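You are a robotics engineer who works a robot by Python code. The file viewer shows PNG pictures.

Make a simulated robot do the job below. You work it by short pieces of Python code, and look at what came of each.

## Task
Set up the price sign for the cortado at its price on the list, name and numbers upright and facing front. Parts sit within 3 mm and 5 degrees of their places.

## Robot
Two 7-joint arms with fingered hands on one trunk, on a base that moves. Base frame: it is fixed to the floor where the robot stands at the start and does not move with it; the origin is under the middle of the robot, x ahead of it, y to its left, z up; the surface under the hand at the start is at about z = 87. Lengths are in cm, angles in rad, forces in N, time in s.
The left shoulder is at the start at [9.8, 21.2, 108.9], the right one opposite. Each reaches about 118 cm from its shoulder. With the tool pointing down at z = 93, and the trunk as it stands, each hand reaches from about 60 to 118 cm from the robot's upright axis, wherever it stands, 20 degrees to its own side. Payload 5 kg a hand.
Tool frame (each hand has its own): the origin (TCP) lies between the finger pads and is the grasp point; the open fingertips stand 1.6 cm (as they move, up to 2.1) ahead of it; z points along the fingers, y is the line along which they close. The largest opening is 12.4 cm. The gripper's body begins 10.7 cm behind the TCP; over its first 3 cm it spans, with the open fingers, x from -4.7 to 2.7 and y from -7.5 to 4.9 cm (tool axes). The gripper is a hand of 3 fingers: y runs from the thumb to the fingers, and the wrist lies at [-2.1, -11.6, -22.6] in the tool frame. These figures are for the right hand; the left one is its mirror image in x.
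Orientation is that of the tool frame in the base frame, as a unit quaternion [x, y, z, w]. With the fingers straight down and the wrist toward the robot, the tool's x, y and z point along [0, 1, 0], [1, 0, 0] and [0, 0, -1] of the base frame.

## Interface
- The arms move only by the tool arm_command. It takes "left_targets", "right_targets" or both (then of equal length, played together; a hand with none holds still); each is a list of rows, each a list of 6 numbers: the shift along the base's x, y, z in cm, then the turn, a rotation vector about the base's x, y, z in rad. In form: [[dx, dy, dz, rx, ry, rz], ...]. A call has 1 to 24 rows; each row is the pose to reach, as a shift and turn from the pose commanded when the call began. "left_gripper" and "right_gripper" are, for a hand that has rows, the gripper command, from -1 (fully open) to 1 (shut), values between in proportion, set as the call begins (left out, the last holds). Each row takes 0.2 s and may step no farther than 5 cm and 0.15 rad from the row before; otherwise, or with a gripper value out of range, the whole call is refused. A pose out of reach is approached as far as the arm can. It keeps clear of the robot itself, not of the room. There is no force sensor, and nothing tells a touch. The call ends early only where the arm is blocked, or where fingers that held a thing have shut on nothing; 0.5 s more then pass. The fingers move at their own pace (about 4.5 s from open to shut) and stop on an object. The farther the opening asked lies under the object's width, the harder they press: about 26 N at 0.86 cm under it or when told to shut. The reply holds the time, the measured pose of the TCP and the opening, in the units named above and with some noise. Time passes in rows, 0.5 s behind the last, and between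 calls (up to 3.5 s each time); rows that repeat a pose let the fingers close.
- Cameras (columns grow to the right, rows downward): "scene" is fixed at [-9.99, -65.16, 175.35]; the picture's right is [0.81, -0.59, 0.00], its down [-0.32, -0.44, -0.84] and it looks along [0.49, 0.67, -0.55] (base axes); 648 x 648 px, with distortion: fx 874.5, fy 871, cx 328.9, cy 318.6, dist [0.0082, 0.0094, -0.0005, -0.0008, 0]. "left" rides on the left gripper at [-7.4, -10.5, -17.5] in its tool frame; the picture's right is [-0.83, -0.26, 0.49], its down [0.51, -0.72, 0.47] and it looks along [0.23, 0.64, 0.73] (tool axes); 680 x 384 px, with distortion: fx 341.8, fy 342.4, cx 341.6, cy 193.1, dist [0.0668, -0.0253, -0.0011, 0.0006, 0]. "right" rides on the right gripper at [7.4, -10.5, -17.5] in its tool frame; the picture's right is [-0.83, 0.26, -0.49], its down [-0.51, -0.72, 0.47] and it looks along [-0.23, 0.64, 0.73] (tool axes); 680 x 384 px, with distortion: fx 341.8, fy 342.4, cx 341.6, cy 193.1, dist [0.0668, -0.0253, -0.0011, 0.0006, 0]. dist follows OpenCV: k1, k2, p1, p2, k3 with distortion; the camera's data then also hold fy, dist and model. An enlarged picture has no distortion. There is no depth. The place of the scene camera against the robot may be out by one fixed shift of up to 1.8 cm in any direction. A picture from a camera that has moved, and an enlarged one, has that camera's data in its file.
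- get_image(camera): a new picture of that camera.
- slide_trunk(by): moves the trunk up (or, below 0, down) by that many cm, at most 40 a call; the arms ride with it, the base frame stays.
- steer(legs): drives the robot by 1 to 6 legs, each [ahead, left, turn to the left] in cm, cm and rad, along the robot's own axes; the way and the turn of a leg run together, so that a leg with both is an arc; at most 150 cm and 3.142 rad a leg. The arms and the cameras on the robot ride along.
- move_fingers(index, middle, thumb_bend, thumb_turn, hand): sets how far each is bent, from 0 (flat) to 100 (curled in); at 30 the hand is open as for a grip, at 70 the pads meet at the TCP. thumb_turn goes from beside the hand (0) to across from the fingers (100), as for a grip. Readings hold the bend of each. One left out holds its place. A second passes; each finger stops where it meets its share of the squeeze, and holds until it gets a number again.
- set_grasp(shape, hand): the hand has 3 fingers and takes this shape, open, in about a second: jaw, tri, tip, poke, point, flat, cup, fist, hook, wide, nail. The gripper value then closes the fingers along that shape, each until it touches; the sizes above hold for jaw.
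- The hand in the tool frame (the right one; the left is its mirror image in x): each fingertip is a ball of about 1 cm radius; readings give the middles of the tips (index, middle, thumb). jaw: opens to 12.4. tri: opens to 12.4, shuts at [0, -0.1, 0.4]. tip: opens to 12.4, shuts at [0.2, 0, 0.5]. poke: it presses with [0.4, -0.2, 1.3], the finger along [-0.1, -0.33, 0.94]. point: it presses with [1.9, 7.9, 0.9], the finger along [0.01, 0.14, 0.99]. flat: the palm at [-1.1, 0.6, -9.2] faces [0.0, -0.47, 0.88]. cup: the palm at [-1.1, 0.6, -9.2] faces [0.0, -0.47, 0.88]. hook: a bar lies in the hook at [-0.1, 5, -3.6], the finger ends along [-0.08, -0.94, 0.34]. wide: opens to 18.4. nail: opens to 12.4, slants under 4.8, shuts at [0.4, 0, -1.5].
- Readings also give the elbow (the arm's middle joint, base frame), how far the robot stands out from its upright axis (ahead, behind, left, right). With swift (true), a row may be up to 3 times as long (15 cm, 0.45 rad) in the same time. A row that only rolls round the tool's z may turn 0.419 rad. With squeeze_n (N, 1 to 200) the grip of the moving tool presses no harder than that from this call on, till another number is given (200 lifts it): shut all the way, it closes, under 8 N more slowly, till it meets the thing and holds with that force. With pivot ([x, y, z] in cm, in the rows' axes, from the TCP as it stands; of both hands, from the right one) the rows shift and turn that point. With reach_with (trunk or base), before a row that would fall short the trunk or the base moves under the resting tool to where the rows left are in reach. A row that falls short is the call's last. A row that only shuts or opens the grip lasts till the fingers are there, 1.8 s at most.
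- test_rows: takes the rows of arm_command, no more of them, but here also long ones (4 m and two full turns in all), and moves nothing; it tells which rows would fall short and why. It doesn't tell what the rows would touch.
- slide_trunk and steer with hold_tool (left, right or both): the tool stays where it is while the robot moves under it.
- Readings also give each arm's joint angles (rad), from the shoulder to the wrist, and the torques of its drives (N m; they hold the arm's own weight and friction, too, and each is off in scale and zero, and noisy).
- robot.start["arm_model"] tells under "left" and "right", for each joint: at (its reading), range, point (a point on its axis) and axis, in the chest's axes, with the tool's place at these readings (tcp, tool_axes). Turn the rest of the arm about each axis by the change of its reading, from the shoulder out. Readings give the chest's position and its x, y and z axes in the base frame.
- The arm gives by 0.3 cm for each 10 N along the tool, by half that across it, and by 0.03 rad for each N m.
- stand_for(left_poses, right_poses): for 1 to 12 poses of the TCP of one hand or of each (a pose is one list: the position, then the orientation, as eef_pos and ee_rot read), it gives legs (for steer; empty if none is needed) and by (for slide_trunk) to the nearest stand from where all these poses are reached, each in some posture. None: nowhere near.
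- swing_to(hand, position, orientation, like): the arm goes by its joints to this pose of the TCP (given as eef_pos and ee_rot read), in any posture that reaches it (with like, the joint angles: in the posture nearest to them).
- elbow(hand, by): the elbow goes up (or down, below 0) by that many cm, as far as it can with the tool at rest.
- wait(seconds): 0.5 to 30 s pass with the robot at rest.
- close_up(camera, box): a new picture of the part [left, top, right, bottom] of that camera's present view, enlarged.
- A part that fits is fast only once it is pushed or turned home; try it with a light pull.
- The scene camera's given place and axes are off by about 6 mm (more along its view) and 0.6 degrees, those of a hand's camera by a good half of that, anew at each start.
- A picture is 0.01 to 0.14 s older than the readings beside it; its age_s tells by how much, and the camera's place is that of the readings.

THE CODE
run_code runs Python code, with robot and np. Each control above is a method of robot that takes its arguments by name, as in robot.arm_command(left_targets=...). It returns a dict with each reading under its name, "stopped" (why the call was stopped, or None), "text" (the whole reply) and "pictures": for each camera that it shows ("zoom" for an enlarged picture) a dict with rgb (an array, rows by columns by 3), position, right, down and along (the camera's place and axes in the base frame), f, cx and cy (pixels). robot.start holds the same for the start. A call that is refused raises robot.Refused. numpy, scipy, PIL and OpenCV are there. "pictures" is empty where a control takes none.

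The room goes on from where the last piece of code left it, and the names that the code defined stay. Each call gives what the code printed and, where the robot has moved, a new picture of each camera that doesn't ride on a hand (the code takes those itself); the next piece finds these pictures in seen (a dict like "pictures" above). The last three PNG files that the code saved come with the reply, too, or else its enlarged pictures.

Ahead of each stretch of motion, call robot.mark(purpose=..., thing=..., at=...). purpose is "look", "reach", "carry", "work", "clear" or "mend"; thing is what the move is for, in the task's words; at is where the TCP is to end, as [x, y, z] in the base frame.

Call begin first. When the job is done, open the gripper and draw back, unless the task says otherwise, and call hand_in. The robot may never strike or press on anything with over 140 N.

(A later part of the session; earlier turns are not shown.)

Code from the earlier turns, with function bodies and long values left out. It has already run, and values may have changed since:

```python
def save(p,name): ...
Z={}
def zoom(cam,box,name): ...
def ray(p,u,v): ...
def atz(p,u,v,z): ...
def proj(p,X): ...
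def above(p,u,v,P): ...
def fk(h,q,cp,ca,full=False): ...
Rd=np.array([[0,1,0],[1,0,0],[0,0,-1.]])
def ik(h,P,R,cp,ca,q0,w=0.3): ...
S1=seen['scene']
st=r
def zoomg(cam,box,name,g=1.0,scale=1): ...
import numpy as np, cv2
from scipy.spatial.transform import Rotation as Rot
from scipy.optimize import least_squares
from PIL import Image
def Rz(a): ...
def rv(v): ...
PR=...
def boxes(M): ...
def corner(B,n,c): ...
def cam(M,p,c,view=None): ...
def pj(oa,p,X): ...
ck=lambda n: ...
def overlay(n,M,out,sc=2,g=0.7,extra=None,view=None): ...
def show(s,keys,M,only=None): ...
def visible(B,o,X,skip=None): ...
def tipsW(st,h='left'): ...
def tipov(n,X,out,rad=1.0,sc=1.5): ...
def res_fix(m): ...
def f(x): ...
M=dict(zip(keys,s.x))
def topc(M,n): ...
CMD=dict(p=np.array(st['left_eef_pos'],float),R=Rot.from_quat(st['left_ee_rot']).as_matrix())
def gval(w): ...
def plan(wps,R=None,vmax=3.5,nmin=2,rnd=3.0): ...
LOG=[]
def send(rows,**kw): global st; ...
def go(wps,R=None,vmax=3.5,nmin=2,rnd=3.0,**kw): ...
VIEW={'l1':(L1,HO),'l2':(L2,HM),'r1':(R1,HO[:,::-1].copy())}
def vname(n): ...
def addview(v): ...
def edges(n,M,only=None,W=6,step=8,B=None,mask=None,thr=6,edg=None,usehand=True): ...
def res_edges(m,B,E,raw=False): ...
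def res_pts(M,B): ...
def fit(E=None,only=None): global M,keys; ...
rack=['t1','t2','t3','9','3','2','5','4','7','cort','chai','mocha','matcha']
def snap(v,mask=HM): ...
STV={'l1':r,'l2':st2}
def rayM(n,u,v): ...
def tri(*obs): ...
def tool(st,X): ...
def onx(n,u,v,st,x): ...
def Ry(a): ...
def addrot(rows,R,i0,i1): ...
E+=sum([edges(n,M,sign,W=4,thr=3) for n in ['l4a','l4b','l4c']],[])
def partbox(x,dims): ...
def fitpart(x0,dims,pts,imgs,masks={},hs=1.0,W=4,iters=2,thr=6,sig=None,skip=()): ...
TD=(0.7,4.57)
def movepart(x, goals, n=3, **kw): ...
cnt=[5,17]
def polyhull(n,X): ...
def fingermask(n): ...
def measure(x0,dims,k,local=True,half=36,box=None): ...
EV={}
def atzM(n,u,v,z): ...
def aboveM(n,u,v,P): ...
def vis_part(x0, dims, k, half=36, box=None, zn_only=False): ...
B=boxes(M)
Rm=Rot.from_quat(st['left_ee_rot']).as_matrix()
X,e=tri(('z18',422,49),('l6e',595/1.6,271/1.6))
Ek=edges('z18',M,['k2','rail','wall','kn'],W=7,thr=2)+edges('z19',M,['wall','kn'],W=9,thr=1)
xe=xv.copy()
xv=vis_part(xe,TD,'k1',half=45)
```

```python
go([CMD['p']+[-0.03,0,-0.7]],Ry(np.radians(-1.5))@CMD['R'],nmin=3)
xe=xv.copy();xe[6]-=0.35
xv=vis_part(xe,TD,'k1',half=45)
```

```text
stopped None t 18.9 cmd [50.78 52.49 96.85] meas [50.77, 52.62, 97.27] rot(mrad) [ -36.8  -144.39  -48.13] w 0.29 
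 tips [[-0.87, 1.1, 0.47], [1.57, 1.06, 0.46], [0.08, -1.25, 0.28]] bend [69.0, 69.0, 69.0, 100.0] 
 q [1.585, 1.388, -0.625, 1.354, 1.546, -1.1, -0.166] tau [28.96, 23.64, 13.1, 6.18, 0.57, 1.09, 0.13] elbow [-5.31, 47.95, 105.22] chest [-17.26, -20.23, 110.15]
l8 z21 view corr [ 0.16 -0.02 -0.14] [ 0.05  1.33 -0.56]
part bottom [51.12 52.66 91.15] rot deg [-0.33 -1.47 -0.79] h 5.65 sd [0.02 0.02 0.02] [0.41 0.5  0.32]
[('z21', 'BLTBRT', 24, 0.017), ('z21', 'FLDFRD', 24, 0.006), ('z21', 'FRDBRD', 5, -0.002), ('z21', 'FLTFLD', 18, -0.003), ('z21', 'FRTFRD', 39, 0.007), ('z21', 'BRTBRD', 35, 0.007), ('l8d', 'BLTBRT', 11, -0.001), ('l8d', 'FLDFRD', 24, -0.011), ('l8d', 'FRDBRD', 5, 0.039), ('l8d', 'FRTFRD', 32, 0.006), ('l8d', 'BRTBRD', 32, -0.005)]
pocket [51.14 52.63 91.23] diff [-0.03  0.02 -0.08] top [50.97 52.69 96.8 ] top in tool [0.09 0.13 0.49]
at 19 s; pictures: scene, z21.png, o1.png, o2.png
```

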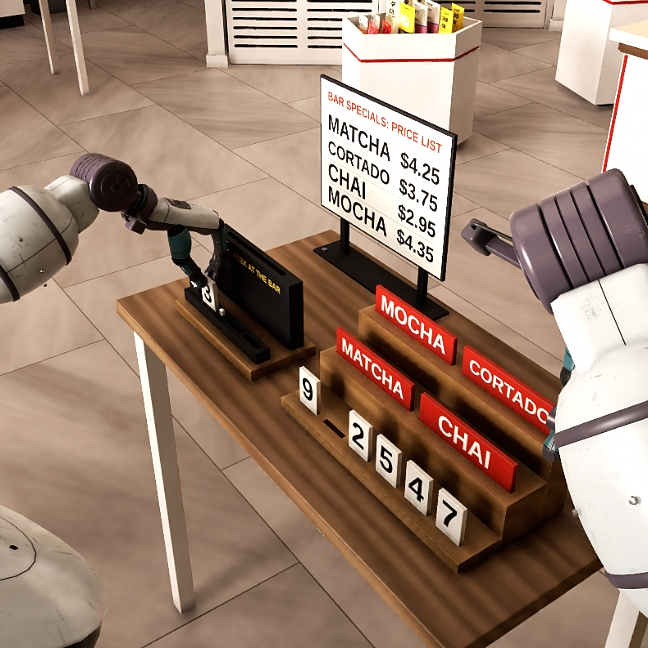

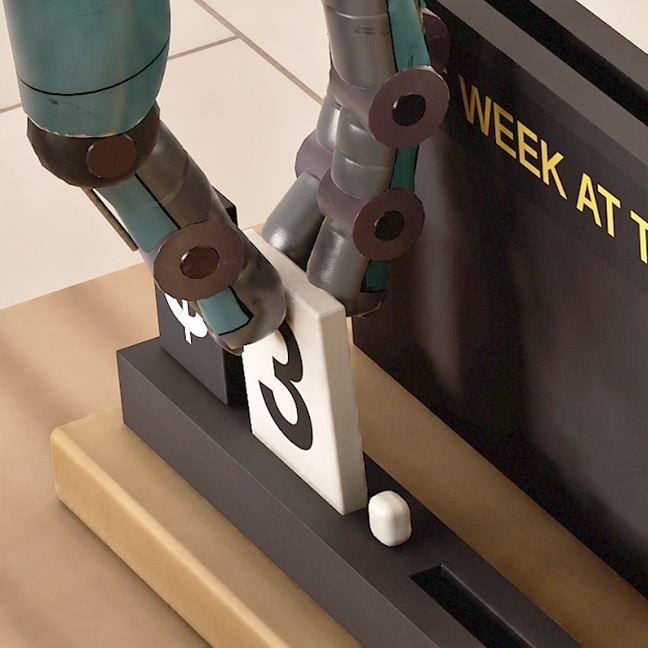

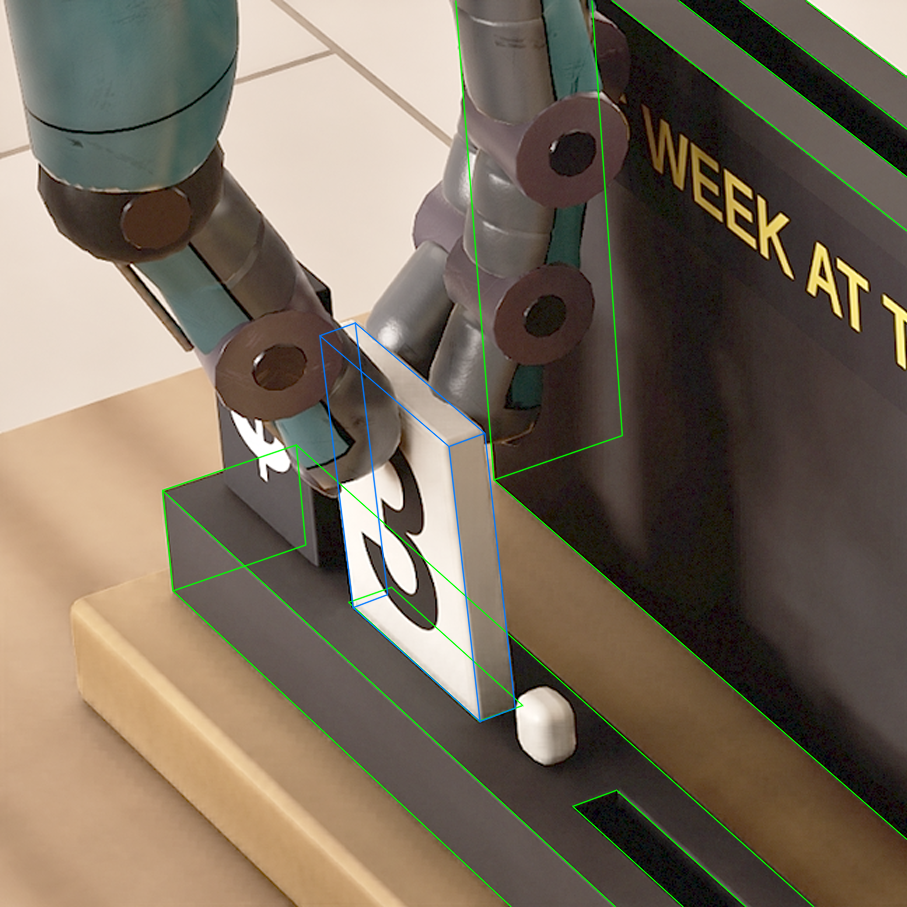

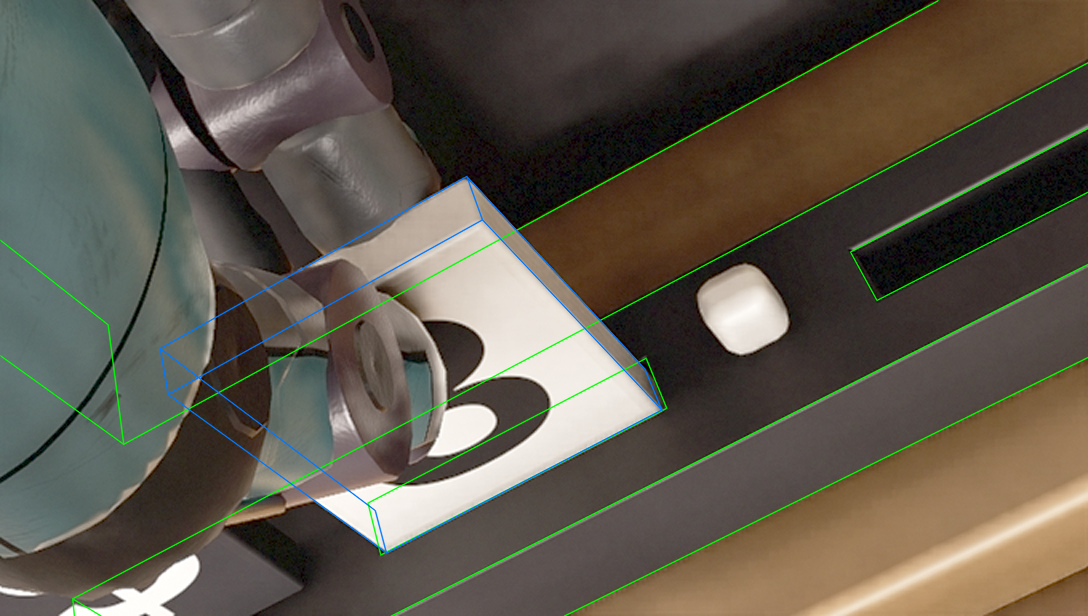

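```python
def warp(a,b):
    K=lambda p:np.array([[p['f'],0,p['cx']],[0,p['f'],p['cy']],[0,0,1]])
    return cv2.warpPerspective((255*(Z[a]['rgb']/255.)**.5).astype(np.uint8),K(Z[b])@np.linalg.inv(K(Z[a])),Z[b]['rgb'].shape[1::-1],flags=cv2.INTER_CUBIC)
Image.fromarray(np.vstack([warp('l3d','l3d'),warp('l4a','l3d')])).save('cmp.png')
robot.mark(purpose='clear',thing='number tile 3',at=[50.6,52.0,102.5])
st=robot.move_fingers(index=67,middle=67,thumb_bend=62,hand='left');print(st['left_fingertips'],st['left_bend'],st['left_eef_pos'],st['stopped'])
go([CMD['p']+[0,0,3],[50.5,51.5,102.0]],vmax=2.2)
zoomg('scene',[172,245,284,357],'z22',.55);cnt[1]=23
```

```text
[[-0.83, 1.43, 0.5], [1.68, 1.27, 0.53], [0.33, -2.3, 0.31]] [67.0, 69.0, 62.0, 100.0] [50.91, 52.67, 96.99] None
stopped None t 21.6 cmd [ 50.5  51.5 102. ] meas [50.6, 51.6, 102.01] rot(mrad) [ -36.8  -144.39  -48.13] w 2.44 
 tips [[-0.84, 1.41, 0.54], [1.62, 1.35, 0.51], [0.33, -2.3, 0.31]] bend [67.0, 67.0, 62.0, 100.0] 
 q [1.702, 1.375, -0.644, 1.367, 1.517, -1.194, -0.133] tau [33.22, 20.31, 16.3, 4.95, 0.49, 1.44, 0.07] elbow [-4.4, 47.49, 105.79] chest [-17.08, -20.18, 110.03]
at 22 s; pictures: scene, cmp.png, z22.png
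```

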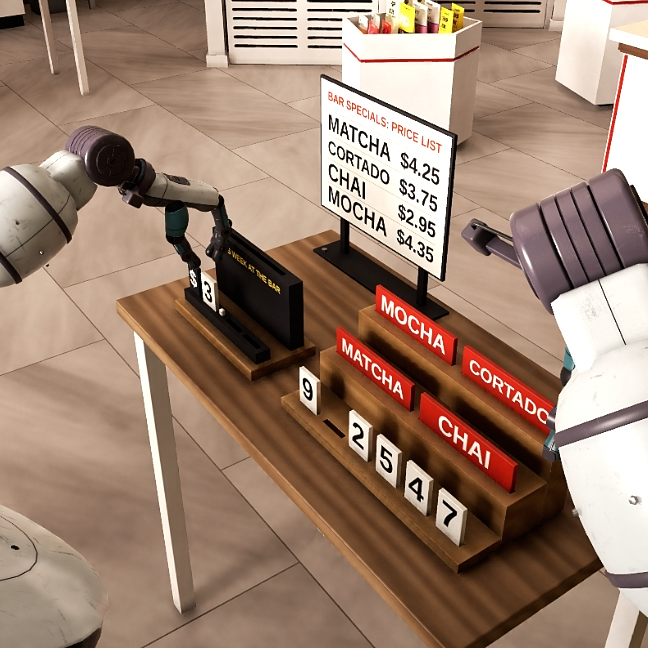

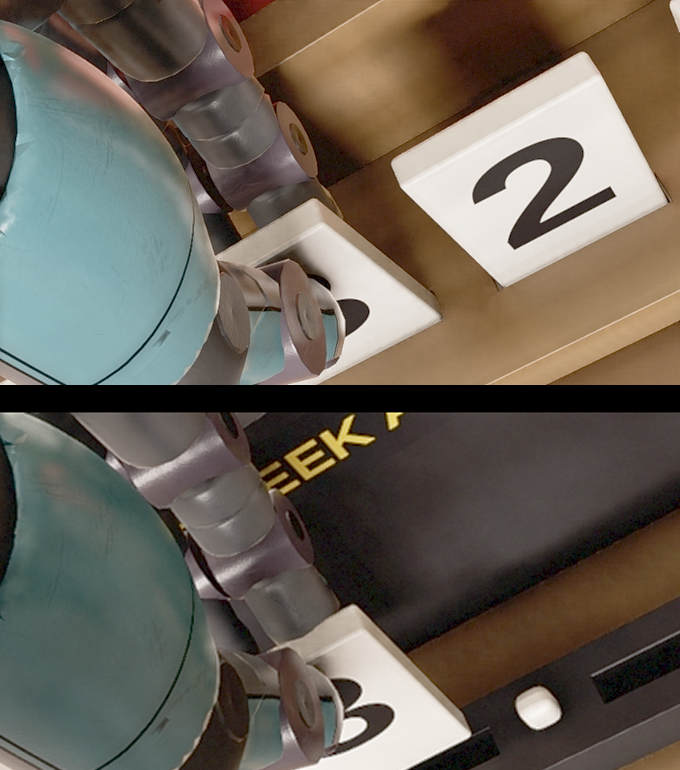

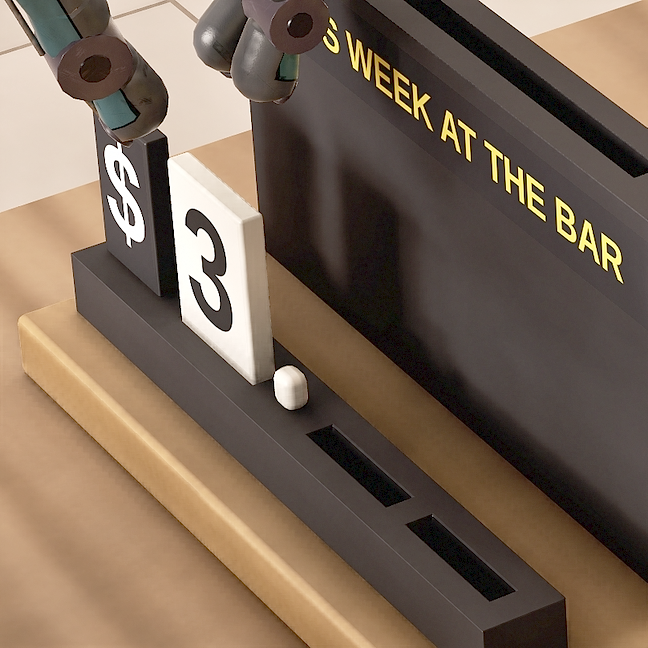

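```python
def addview(v):
    for i in range(3):
        for k,sg in (('t',0.08),('r',0.0015)):
            PR[v+k+str(i)]=(0,sg);M.setdefault(v+k+str(i),0.)
for v in VIEW: addview(v)
E+=edges('l3a',M,[b for b in rack if b!='3'],W=7)+sum([EV[v] for v in('l5','l6','l7','l8')],[])
fit(E,only=lambda k:k[0] in 'szkwLl' or k[:2] in('rx','ry','ra','rh','bh'))
print({n:topc(M,n) for n in ['3','7','5','cort','k1','k2','k3','kn']})
t=topc(M,'3');st_=st;st=STV['l3']
xg=fitpart([t[0],t[1],t[2]-6.48,0,0,M['ra'],6.48],TD,[],['z12','l3d'],masks={'z12':fingermask('z12')},W=8,iters=3,sig=[.3,.3,.3,.05,.05,.05,.3]);st=st_
k=topc(M,'k1')
xx=fitpart([k[0],k[1],k[2],0,0,M['sa'],5.57],TD,[],['z22'],W=6,iters=3,sig=[.05,.05,.05,.03,.03,.02,.3])
for p,R,s_ in LOG: print(np.array(s_['left_eef_pos'])-p,1000*Rot.from_matrix(Rot.from_quat(s_['left_ee_rot']).as_matrix()@R.T).as_rotvec())
```

```text
zt 86.98(0.12), rx 47.96(0.09), ry 5.90(0.10), ra -0.0143(0.0017), sx 50.95(0.10), sy 47.82(0.09), sa -0.0144(0.0017), sw 12.44(0.02), rh 4.33(0.07), bh 2.17(0.07), wx 6.70(0.01), wd 1.38(0.01), wh 14.91(0.08), ko 0.87(0.01), kl 4.71(0.01), k1 4.82(0.01), k2 -3.17(0.01), k3 -8.96(0.02), Lt0 0.27(0.07), Lr0 0.0006(0.0013), Lt1 0.32(0.06), Lr1 -0.0072(0.0012), Lt2 -0.39(0.14), Lr2 -0.0106(0.0013), l1t0 -0.1058(0.0461), l1r0 -0.0008(0.0009), l1t1 -0.0148(0.0506), l1r1 -0.0027(0.0010), l1t2 -0.1405(0.0472), l1r2 -0.0002(0.0007), l2t0 -0.0965(0.0466), l2r0 0.0010(0.0009), l2t1 -0.0122(0.0466), l2r1 0.0004(0.0010), l2t2 0.0114(0.0415), l2r2 -0.0002(0.0007), l4t0 -0.0887(0.0434), l4r0 0.0001(0.0010), l4t1 0.0406(0.0440), l4r1 0.0011(0.0012), l4t2 0.1701(0.0346), l4r2 0.0020(0.0008), l5t0 0.0796(0.0436), l5r0 0.0012(0.0011), l5t1 0.0464(0.0455), l5r1 -0.0008(0.0012), l5t2 0.0701(0.0355), l5r2 -0.0003(0.0009),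 l6t0 0.0025(0.0439), l6r0 -0.0013(0.0011), l6t1 0.0108(0.0456), l6r1 0.0006(0.0012), l6t2 0.0100(0.0357), l6r2 -0.0011(0.0009), l7t0 0.0955(0.0432), l7r0 0.0001(0.0011), l7t1 -0.0329(0.0449), l7r1 0.0007(0.0012), l7t2 -0.0993(0.0354), l7r2 -0.0000(0.0009), l8t0 0.0208(0.0431), l8r0 0.0002(0.0011), l8t1 -0.0354(0.0448), l8r1 0.0012(0.0012), l8t2 -0.0763(0.0357), l8r2 -0.0000(0.0009), l3t0 0.0569(0.0483), l3r0 -0.0003(0.0012), l3t1 0.0224(0.0474), l3r1 -0.0009(0.0012), l3t2 0.0503(0.0485), l3r2 0.0007(0.0010)
{'3': array([50.51, 15.42, 95.13]), '7': array([ 50.15, -10.06,  95.13]), '5': array([50.33,  2.68, 95.13]), 'cort': array([ 65.12,  -4.33, 104.16]), 'k1': array([51.02, 52.64, 91.31]), 'k2': array([50.9 , 44.65, 91.31]), 'k3': array([50.82, 38.86, 91.31]), 'kn': array([ 57.65,  47.72, 101.89])}
part bottom [50.5  15.38 88.71] rot deg [-0.43  1.38 -0.2 ] h 6.37 sd [0.03 0.03 0.04] [0.52 0.6  0.38]
[('z12', 'FLTFRT', 17, -0.061), ('z12', 'BLTBRT', 28, 0.009), ('z12', 'FRTBRT', 5, -0.0), ('z12', 'FLDFRD', 29, -0.005), ('z12', 'FRDBRD', 3, 0.012), ('z12', 'FLTFLD', 9, 0.005), ('z12', 'FRTFRD', 40, 0.019), ('z12', 'BRTBRD', 40, 0.001), ('l3d', 'FLDFRD', 16, -0.03), ('l3d', 'FRDBRD', 4, 0.066), ('l3d', 'FRTFRD', 30, 0.006), ('l3d', 'BRTBRD', 26, 0.002)]
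part bottom [51.02 52.59 91.24] rot deg [-0.74  0.72 -0.46] h 5.74 sd [0.03 0.04 0.03] [0.31 0.32 0.3 ]
[('z22', 'FLTFRT', 19, 0.031), ('z22', 'BLTBRT', 19, -0.016), ('z22', 'FLTBLT', 4, -0.004), ('z22', 'FRTBRT', 4, 0.0), ('z22', 'FLDFRD', 19, -0.03), ('z22', 'FRDBRD', 4, -0.004), ('z22', 'FLTFLD', 32, 0.001), ('z22', 'FRTFRD', 32, 0.008), ('z22', 'BRTBRD', 32, -0.007)]
[0.09 0.04 0.05] [ 4.23 -1.46  1.75]
[-0.1   0.1   0.12] [ 5.6  -5.72  0.7 ]
[ 0.07  0.09 -0.08] [ 4.23 -1.46 -2.13]
[ 0.03  0.07 -0.06] [2.06 0.46 2.17]
[-0.07 -0.05 -0.14] [-4.64  1.87 -2.24]
[-0.04  0.04  0.12] [ 2.67 -7.69 -2.29]
[ 0.08 -0.    0.03] [ 1.02 -0.08  1.69]
[-0.01  0.13  0.42] [-0.85  4.86  0.53]
[0.1  0.1  0.01] [-0.85  4.86  0.53]
at 22 s; pictures: none, as the robot has not moved
```

```python
OFF=np.array([0.06,0.06,-0.03])
Rg=Rz(-0.04)@Ry(np.radians(-2))@Rd
def reach_tile(n,dz=-1.2,vmax=4.6):
    g=topc(M,n)+[-0.02,-0.33,dz]-OFF
    robot.mark(purpose='reach',thing='number tile '+n,at=g.tolist())
    rows=plan([[g[0]-.2,g[1],102.5],g+[0,0,4],g],None,vmax=vmax,rnd=[6,.5]);rows=addrot(rows,Rg,1,len(rows)-6)
    print(robot.test_rows(left_targets=rows.tolist())['text']);print(rows[-7:,:3]-rows[-1,:3])
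    send(rows,left_gripper=gval(2.2))
reach_tile('7')
def look(c,half=45):
    v='l%d'%cnt[0];zn='z%d'%cnt[1];cnt[0]+=1;cnt[1]+=1
    snap(v);addview(v);zoomg('left',[290,160,450,310],v+'d',.6);c=proj(S1,c)[0];zoomg('scene',[int(c[0]-half),int(c[1]-half),int(c[0]+half),int(c[1]+half)],zn,.6);print(v,zn);return v,zn
v,zn=look(CMD['p'],55)
```

```text
every row is in reach
left fingertips at the last pose, as now bent (base frame): [[51.5, -11.4, 93.5], [51.6, -8.9, 93.5], [47.9, -10.0, 93.6]]
[[-0.15  4.43  8.45]
 [-0.16  1.22  7.84]
 [-0.07  0.    5.55]
 [ 0.    0.    3.22]
 [ 0.    0.    1.48]
 [ 0.    0.    0.38]
 [ 0.    0.    0.  ]]
stopped None t 26.6 cmd [ 50.07 -10.45  93.96] meas [50.15, -10.4, 94.27] rot(mrad) [  0.   -39.59 -39.59] w 2.24 
 tips [[-0.87, 2.04, 0.53], [1.61, 2.1, 0.51], [0.01, -2.18, 0.34]] bend [63.0, 63.0, 63.0, 100.0] 
 q [1.855, 0.682, -0.981, 2.035, 0.841, -1.702, 1.023] tau [51.77, 4.78, 15.17, 4.11, -1.28, 0.97, 0.1] elbow [21.8, 28.95, 97.48] chest [-17.1, -20.18, 110.12]
l9 z23
at 27 s; pictures: scene, l9d.png, z23.png
```

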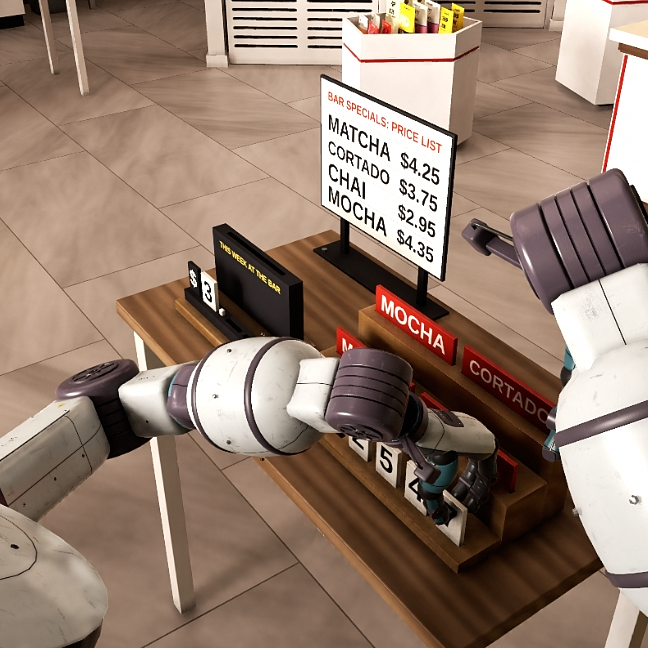

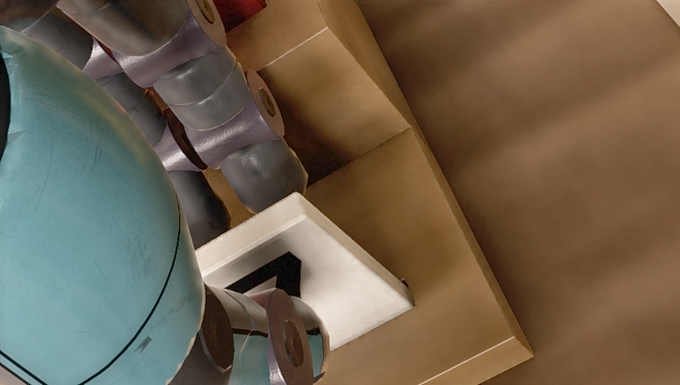

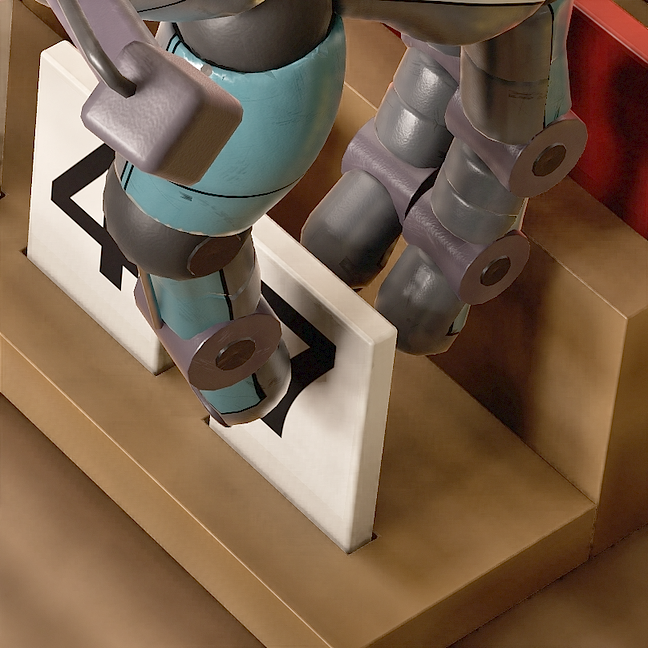

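```python
send([[0]*6],left_gripper=1,squeeze_n=22)
va,za=look(CMD['p'],55)
robot.mark(purpose='carry',thing='number tile 7',at=(topc(M,'k2')+[0,-.3,4.4]).tolist())
go([CMD['p']+[0,0,2.2]],nmin=5)
vb,zb=look(CMD['p']-[0,0,1.5],55)
Image.fromarray(np.vstack([warp(va+'d',va+'d'),warp(vb+'d',va+'d')])).save('cmp.png')
Image.fromarray(np.hstack([warp(za,za),warp(zb,zb)])).save('cmp2.png')
```

```text
stopped None t 28.1 cmd [ 50.07 -10.45  93.96] meas [50.18, -10.38, 94.24] rot(mrad) [  0.   -39.59 -39.59] w 0.3 
 tips [[-0.8, 0.93, 0.39], [1.53, 0.99, 0.53], [-0.03, -1.31, 0.32]] bend [70.0, 70.0, 68.0, 100.0] 
 q [1.854, 0.682, -0.981, 2.035, 0.841, -1.7, 1.021] tau [51.79, 5.24, 14.38, 5.76, -1.03, 0.95, 0.13] elbow [21.8, 28.95, 97.48] chest [-17.1, -20.18, 110.12]
l10 z24
stopped None t 29.4 cmd [ 50.07 -10.45  96.16] meas [50.1, -10.27, 96.0] rot(mrad) [  0.   -39.59 -39.59] w 0.27 
 tips [[-0.62, 0.96, 0.52], [1.44, 0.84, 0.51], [-0.03, -1.31, 0.32]] bend [70.0, 70.0, 68.0, 100.0] 
 q [1.88, 0.674, -0.962, 2.025, 0.866, -1.724, 1.012] tau [53.04, 3.57, 14.38, 4.5, -1.14, 1.0, 0.18] elbow [22.05, 28.64, 98.55] chest [-17.11, -20.18, 110.12]
l11 z25
at 29 s; pictures: scene, z25.png, cmp.png, cmp2.png
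```

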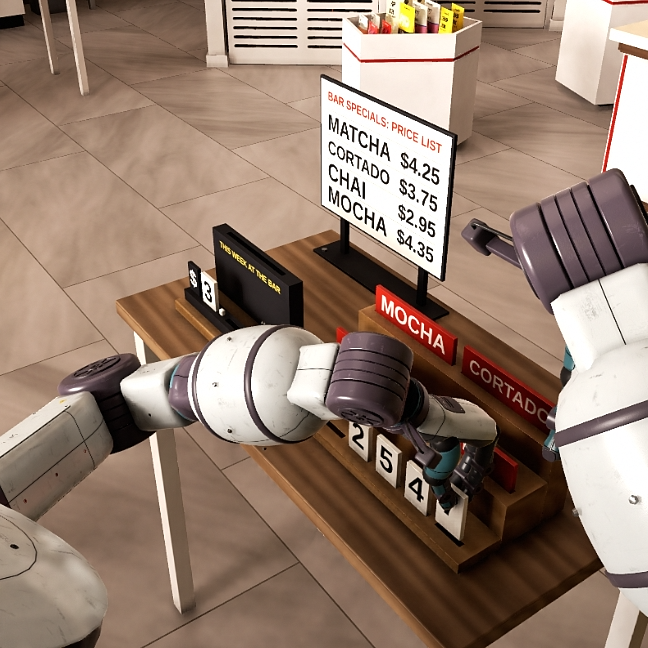

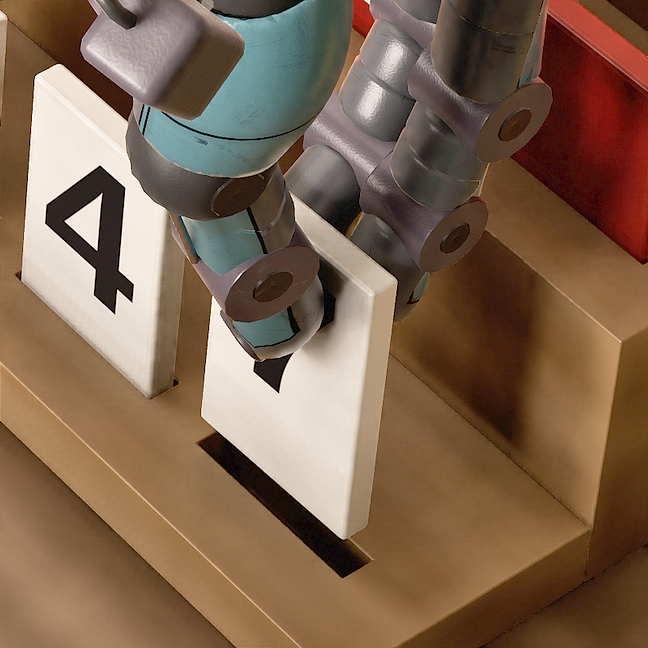

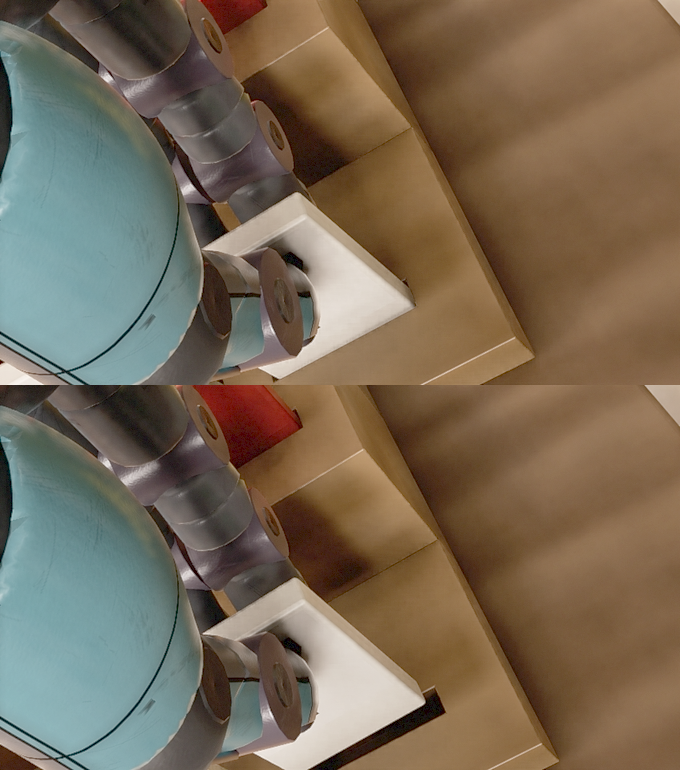

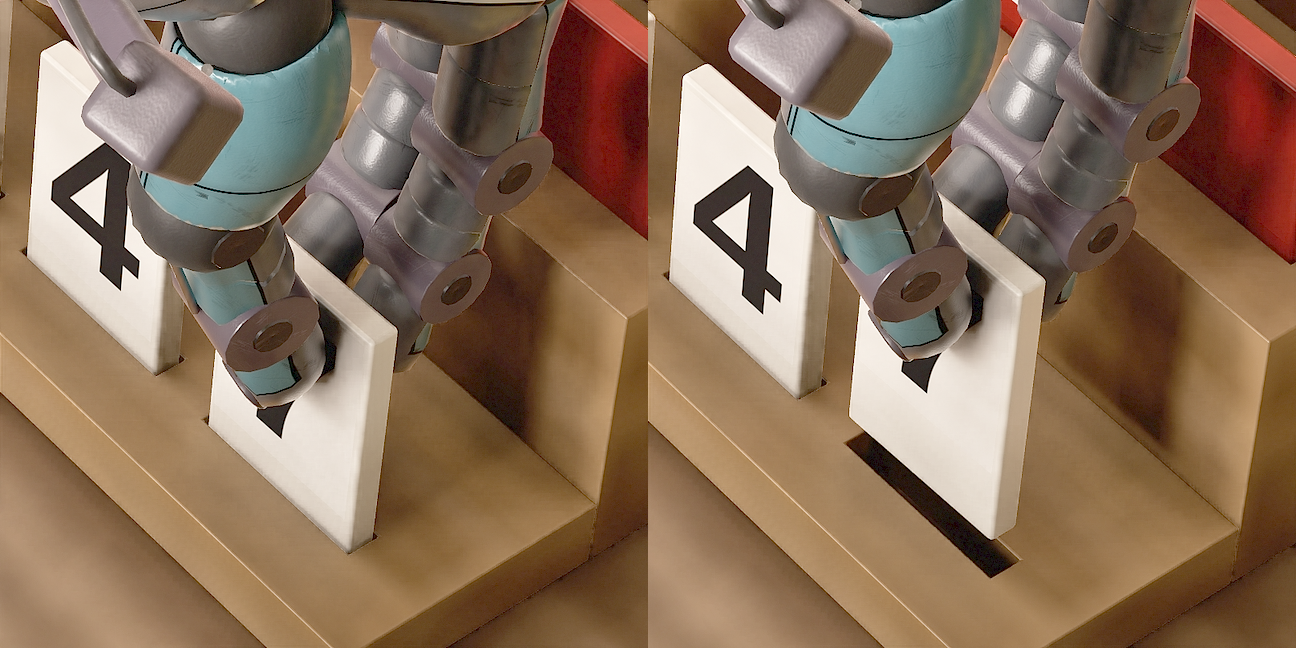

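```python
GONE=['3','7']
def viewfit(v,imgs,objs):
    ks=[v+a+str(i) for a in 'tr' for i in range(3)]
    for W in(9,4):
        Ev=sum([edges(n,M,objs,W=W,thr=3) for n in imgs],[]);B=boxes(M)
        def f(y):
            m=dict(M);m.update(zip(ks,y));return np.r_[res_edges(m,B,Ev),y/[.08,.08,.08,.002,.002,.002]]
        y=least_squares(f,np.array([M[a] for a in ks]),x_scale=[.04]*3+[.001]*3).x;M.update(zip(ks,y))
    EV[v]=Ev;print(v,'view corr',y[:3],y[3:]*1000)
zoomg('left',[300,60,680,384],vb+'c');viewfit(vb,[vb+'c',vb+'d'],['t1','t2','t3','chai','cort'])
t=topc(M,'7')
x7=fitpart([t[0],t[1],t[2]-7.32+1.8,0,0,M['ra'],7.32],TD,[(zb,'FRD',346,541),(zb,'FLD',201,418),(zb,'BRT',396,278),(vb+'d','FRD',427,318),(vb+'d','BRT',296,192)],[zb,vb+'d'],masks={zb:fingermask(zb)},W=7,iters=3,sig=[.3,.3,.3,.05,.05,.05,.05])
print(tool(st,x7[:3]),np.degrees(Rot.from_matrix(rv(x7[3:6])@(CMD['R']@Rd.T).T).as_rotvec()))
def carry(x,k,Rt,h=0.6,zc=104.3,vmax=4.3,off=np.array([-0.0,0.03,-0.05]),rnd=[4,4]):
    Rm=Rot.from_quat(st['left_ee_rot']).as_matrix();D=Rt@rv(x[3:6]).T
    p=topc(M,k)+[0,0,h]+D@(np.array(st['left_eef_pos'])-x[:3])-off;p0=CMD['p'].copy()
    rows=plan([[p0[0],p0[1],zc],[p[0],p[1],zc],p],None,vmax=vmax,rnd=rnd);rows=addrot(rows,D@Rm,3,len(rows)-5)
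    print(rows[:6,:3],rows[-6:,:3]-rows[-1,:3]);print(robot.test_rows(left_targets=rows.tolist())['text'])
    return rows,np.r_[topc(M,k)+[0,0,h],Rot.from_matrix(Rt).as_rotvec(),x[6]]
Rt=Rz(M['sa'])@Ry(np.radians(-3.5))
rows,xp=carry(x7,'k2',Rt,h=0.7)
send(rows)
```

```text
l11 view corr [ 0.03 -0.06 -0.02] [1.97 1.89 0.83]
part bottom [50.13 -9.96 89.69] rot deg [-0.36  0.61  0.23] h 7.33 sd [0.03 0.02 0.04] [0.2  0.3  0.37]
[('z25', 'FLTFRT', 20, -0.055), ('z25', 'BLTBRT', 34, 0.019), ('z25', 'FRTBRT', 5, 0.006), ('z25', 'FLDFRD', 38, 0.001), ('z25', 'FRDBRD', 5, 0.01), ('z25', 'FLTFLD', 11, 0.005), ('z25', 'FRTFRD', 49, 0.014), ('z25', 'BRTBRD', 49, -0.002), ('l11d', 'FLTFRT', 4, 0.001), ('l11d', 'FRTBRT', 2, -0.019), ('l11d', 'FLDFRD', 21, -0.027), ('l11d', 'FRDBRD', 4, 0.007), ('l11d', 'FRTFRD', 32, -0.006), ('l11d', 'BRTBRD', 30, -0.007)]
[ 0.3  -0.23  6.31] [-0.31  2.62  2.52]
[[0.   0.   0.36]
 [0.   0.   1.41]
 [0.   0.   3.07]
 [0.   0.1  5.27]
 [0.01 1.47 7.5 ]
 [0.03 4.47 8.14]] [[-0.02 -3.54  5.93]
 [-0.01 -1.07  5.  ]
 [-0.   -0.1   3.06]
 [ 0.    0.    1.41]
 [ 0.    0.    0.36]
 [ 0.    0.    0.  ]]
every row is in reach
left fingertips at the last pose, as now bent (base frame): [[51.5, 43.6, 98.0], [51.5, 45.8, 98.0], [49.2, 44.4, 97.9]]
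stopped None t 34.4 cmd [50.41 44.28 98.35] meas [50.4, 44.25, 98.35] rot(mrad) [   9.91 -111.83  -55.21] w 0.17 
 tips [[-0.62, 0.96, 0.52], [1.67, 1.05, 0.51], [0.21, -1.19, 0.32]] bend [70.0, 70.0, 69.0, 100.0] 
 q [1.606, 1.393, -0.648, 1.569, 1.415, -1.15, 0.051] tau [34.4, 22.96, 16.98, 4.72, 0.2, 1.37, 0.25] elbow [-5.56, 47.82, 105.42] chest [-17.1, -20.17, 110.12]
at 34 s; pictures: scene, l11c.png
```

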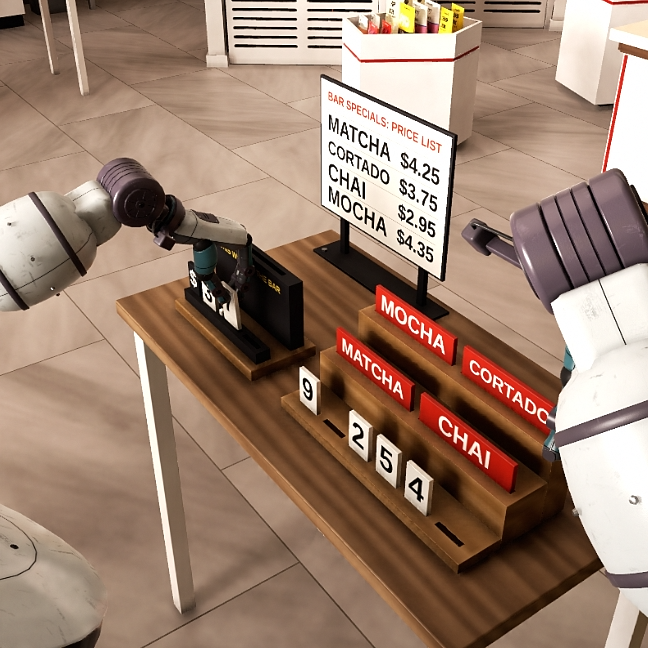

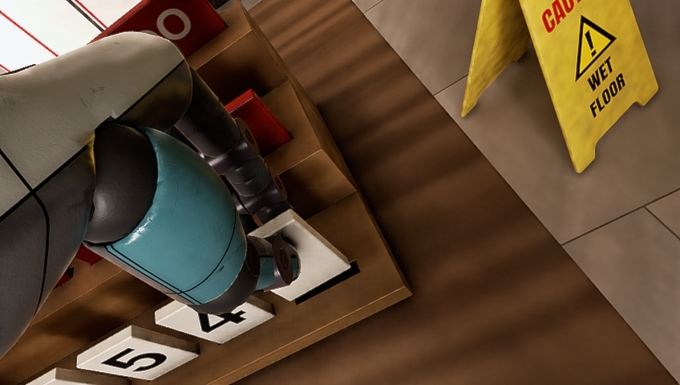

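```python
x7=measure(xp,TD,'k2')
```

```text
l12 z26 view corr [ 0.04 -0.   -0.09] [-0.24  1.3   1.28]
part bottom [50.78 44.66 91.78] rot deg [-0.21 -3.32 -0.69] h 7.38 sd [0.02 0.02 0.02] [0.29 0.25 0.31]
[('z26', 'BLTBRT', 32, -0.005), ('z26', 'FLTBLT', 4, 0.01), ('z26', 'FLDFRD', 32, -0.0), ('z26', 'FRDBRD', 6, -0.0), ('z26', 'FLTFLD', 25, 0.004), ('z26', 'FRTFRD', 65, 0.023), ('z26', 'BRTBRD', 65, 0.005), ('l12d', 'FLDFRD', 26, -0.047), ('l12d', 'FRDBRD', 5, -0.001), ('l12d', 'FRTFRD', 40, 0.005), ('l12d', 'BRTBRD', 39, -0.01)]
pocket [50.9  44.65 91.31] diff [-0.13  0.02  0.47] top in tool [ 0.45  0.01 -0.79]
at 34 s; pictures: z26.png, o1.png, o2.png
```

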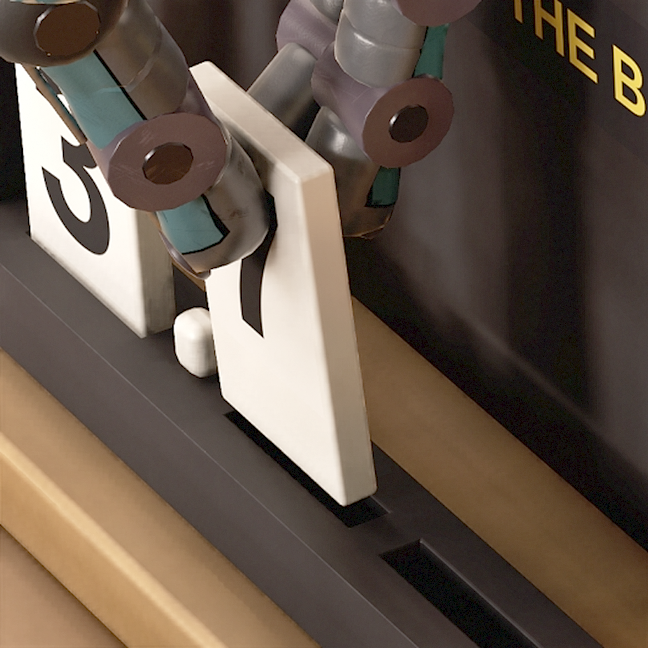

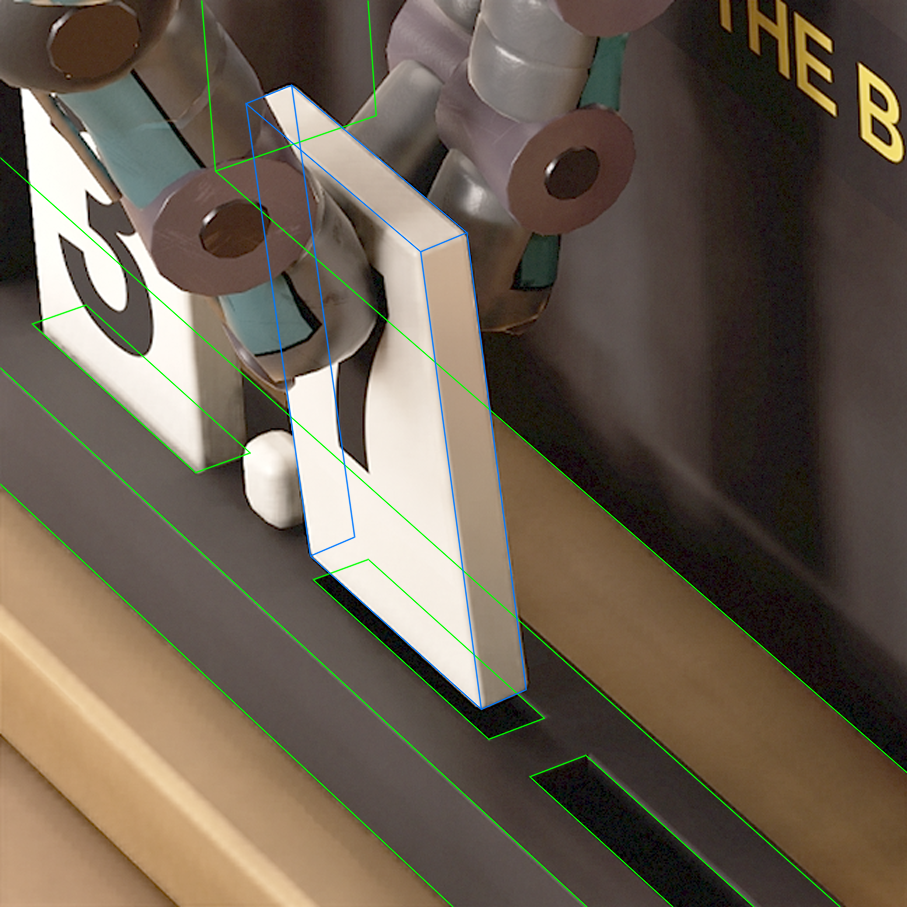

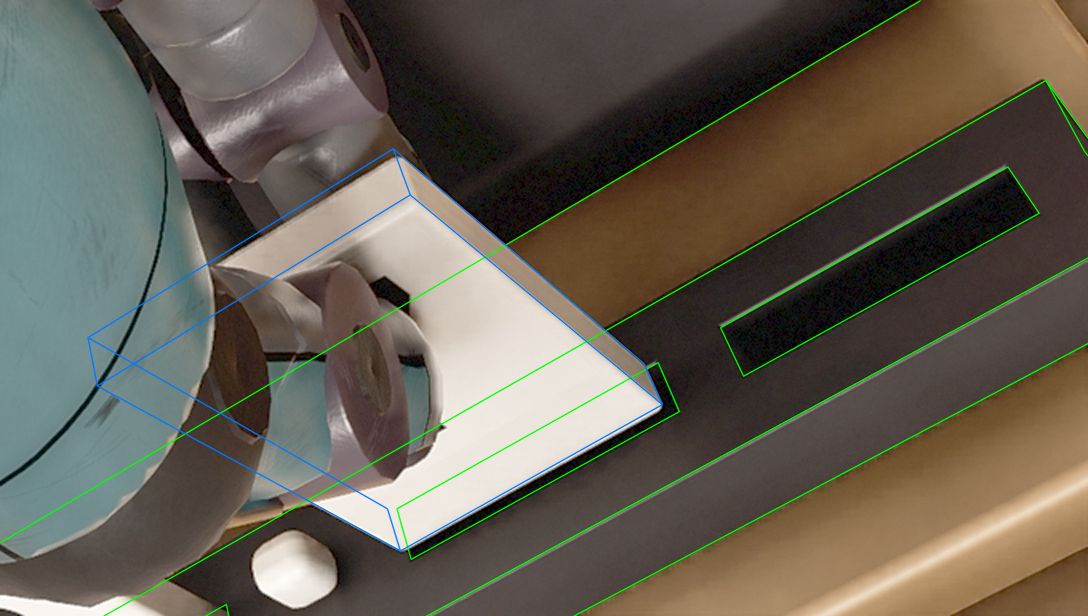

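```python
robot.mark(purpose='work',thing='number tile 7',at=(CMD['p']+[.3,0,-2.4]).tolist())
d=np.array([0.15,0.0,0])
send([np.r_[d*.7+[0,0,-.1],0,0,0],np.r_[d+[0,0,-.25],0,0,0],np.r_[d+[0,0,-.5],0,0,0],np.r_[d+[0.01,0,-.8],0,0,0],np.r_[d+[0.04,0,-1.1],0,0,0]])
xp=x7.copy();xp[:3]+=d+[.04,0,-1.1]
xv=vis_part(xp,TD,'k2',half=45)
```

```text
stopped None t 35.8 cmd [50.6  44.28 97.25] meas [50.72, 44.27, 97.21] rot(mrad) [   9.91 -109.01  -55.21] w 0.17 
 tips [[-0.62, 0.96, 0.52], [1.67, 1.05, 0.51], [0.21, -1.19, 0.32]] bend [70.0, 70.0, 69.0, 100.0] 
 q [1.588, 1.391, -0.651, 1.566, 1.414, -1.131, 0.049] tau [33.88, 23.55, 17.05, 5.21, 0.04, 1.55, 0.22] elbow [-5.43, 47.79, 105.21] chest [-17.11, -20.18, 110.12]
l13 z27 view corr [0.11 0.02 0.07] [ 0.33 -0.61  0.32]
part bottom [50.91 44.68 91.19] rot deg [-0.05 -2.39 -0.71] h 6.81 sd [0.02 0.03 0.03] [0.38 0.3  0.33]
[('z27', 'BLTBRT', 26, -0.006), ('z27', 'FLTBLT', 2, 0.004), ('z27', 'FLDFRD', 26, -0.012), ('z27', 'FRDBRD', 5, 0.018), ('z27', 'FLTFLD', 16, 0.01), ('z27', 'FRTFRD', 48, 0.024), ('z27', 'BRTBRD', 48, 0.006), ('l13d', 'FLDFRD', 21, -0.029), ('l13d', 'FRDBRD', 5, 0.047), ('l13d', 'FRTFRD', 39, 0.01), ('l13d', 'BRTBRD', 35, -0.005)]
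pocket [50.9  44.65 91.31] diff [ 0.01  0.03 -0.12] top [50.62 44.69 97.99] top in tool [ 0.42 -0.03 -0.79]
at 36 s; pictures: scene, z27.png, o1.png, o2.png
```

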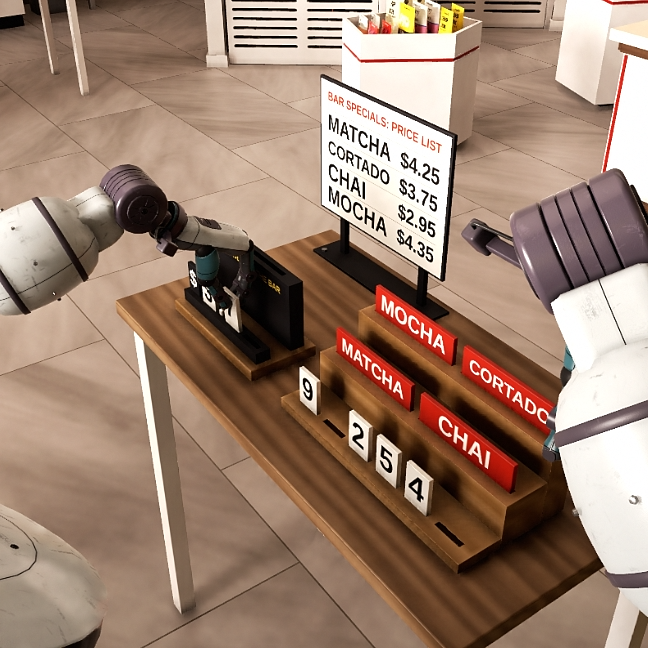

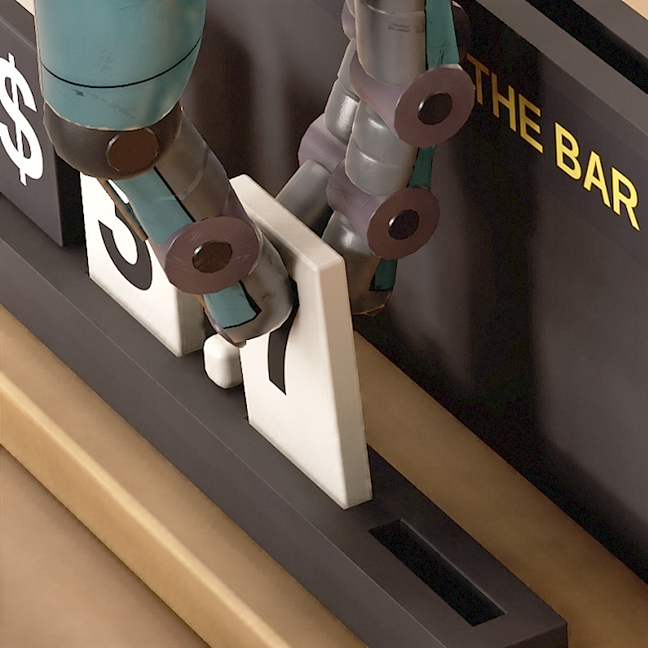

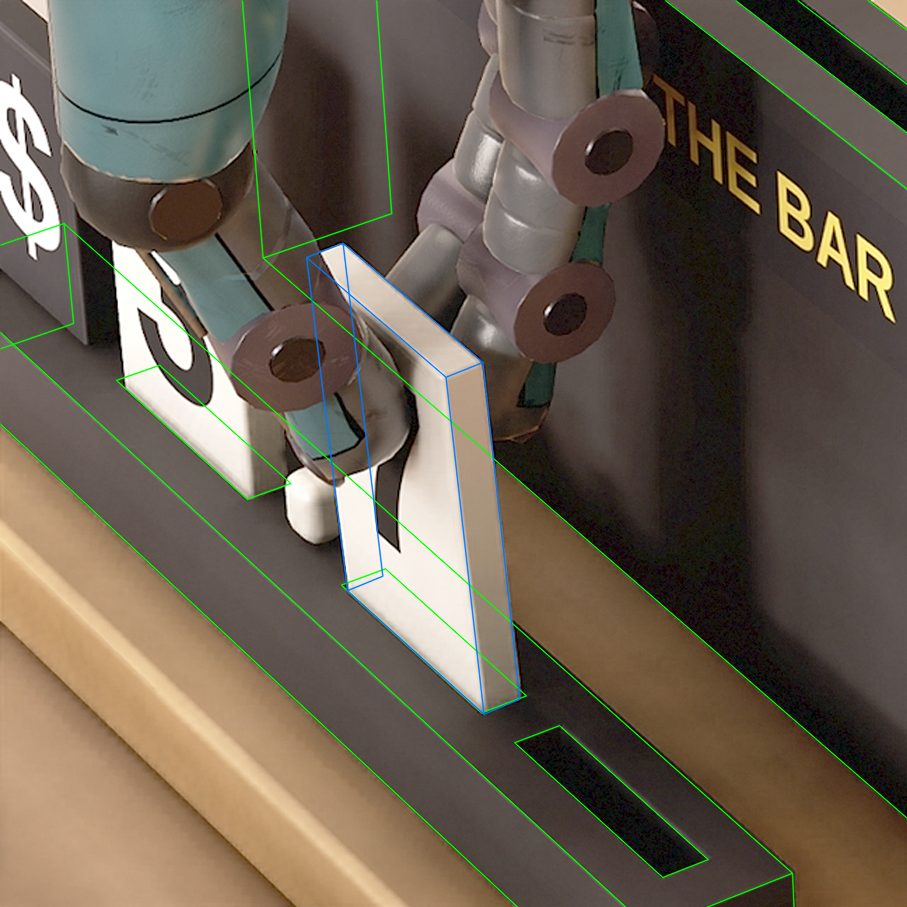

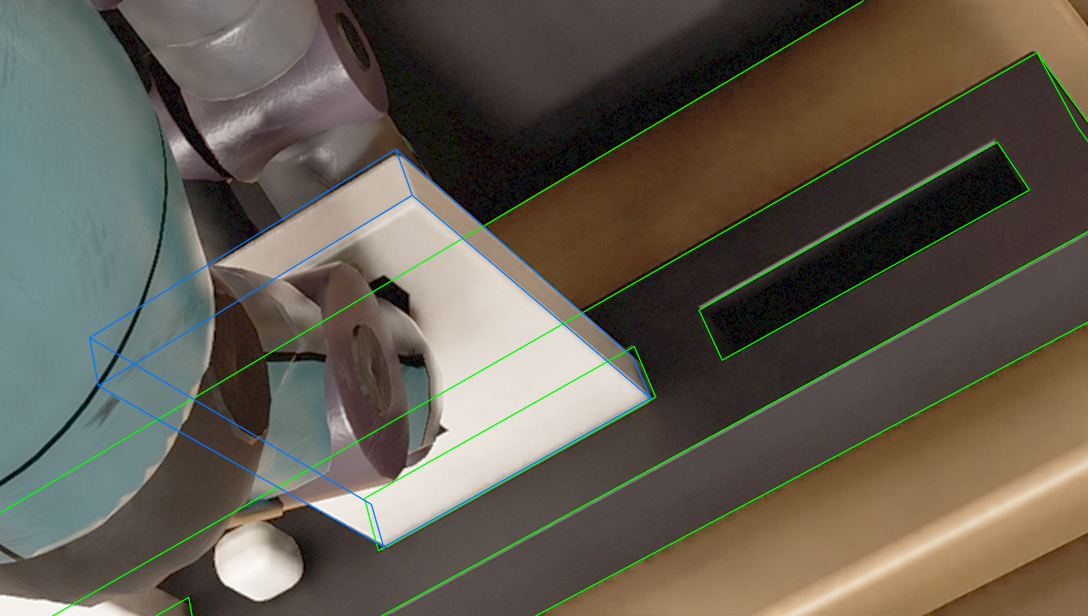

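```python
go([CMD['p']+[0.07,0,-1.35]],Ry(np.radians(-3.5))@CMD['R'],nmin=5)
xe=xv.copy();xe[6]-=1.12;xe[4]+=0.017
xv=vis_part(xe,TD,'k2',half=45)
```

```text
stopped None t 37.1 cmd [50.67 44.28 95.9 ] meas [50.7, 44.17, 96.16] rot(mrad) [  12.75 -168.58  -59.5 ] w 0.2 
 tips [[-0.62, 0.96, 0.52], [1.67, 1.05, 0.51], [0.21, -1.19, 0.32]] bend [70.0, 69.0, 68.0, 100.0] 
 q [1.525, 1.438, -0.654, 1.602, 1.435, -1.005, 0.058] tau [30.63, 23.94, 16.12, 3.3, 0.11, 1.27, 0.09] elbow [-7.49, 48.15, 106.01] chest [-17.15, -20.21, 110.13]
l14 z28 view corr [-0.01  0.02 -0.03] [1.39 1.28 0.08]
part bottom [50.86 44.62 91.24] rot deg [-0.53 -2.46 -0.78] h 5.74 sd [0.02 0.02 0.02] [0.4  0.32 0.31]
[('z28', 'BLTBRT', 26, -0.004), ('z28', 'FLTBLT', 4, 0.0), ('z28', 'FLDFRD', 26, 0.008), ('z28', 'FRDBRD', 5, 0.006), ('z28', 'FLTFLD', 9, -0.001), ('z28', 'FRTFRD', 40, 0.019), ('z28', 'BRTBRD', 40, 0.001), ('l14d', 'FLDFRD', 18, -0.01), ('l14d', 'FRDBRD', 5, -0.031), ('l14d', 'FRTFRD', 36, 0.0), ('l14d', 'BRTBRD', 33, -0.011)]
pocket [50.9  44.65 91.31] diff [-0.05 -0.03 -0.06] top [50.61 44.68 96.98] top in tool [ 0.51  0.02 -0.82]
at 37 s; pictures: scene, z28.png, o1.png, o2.png
```

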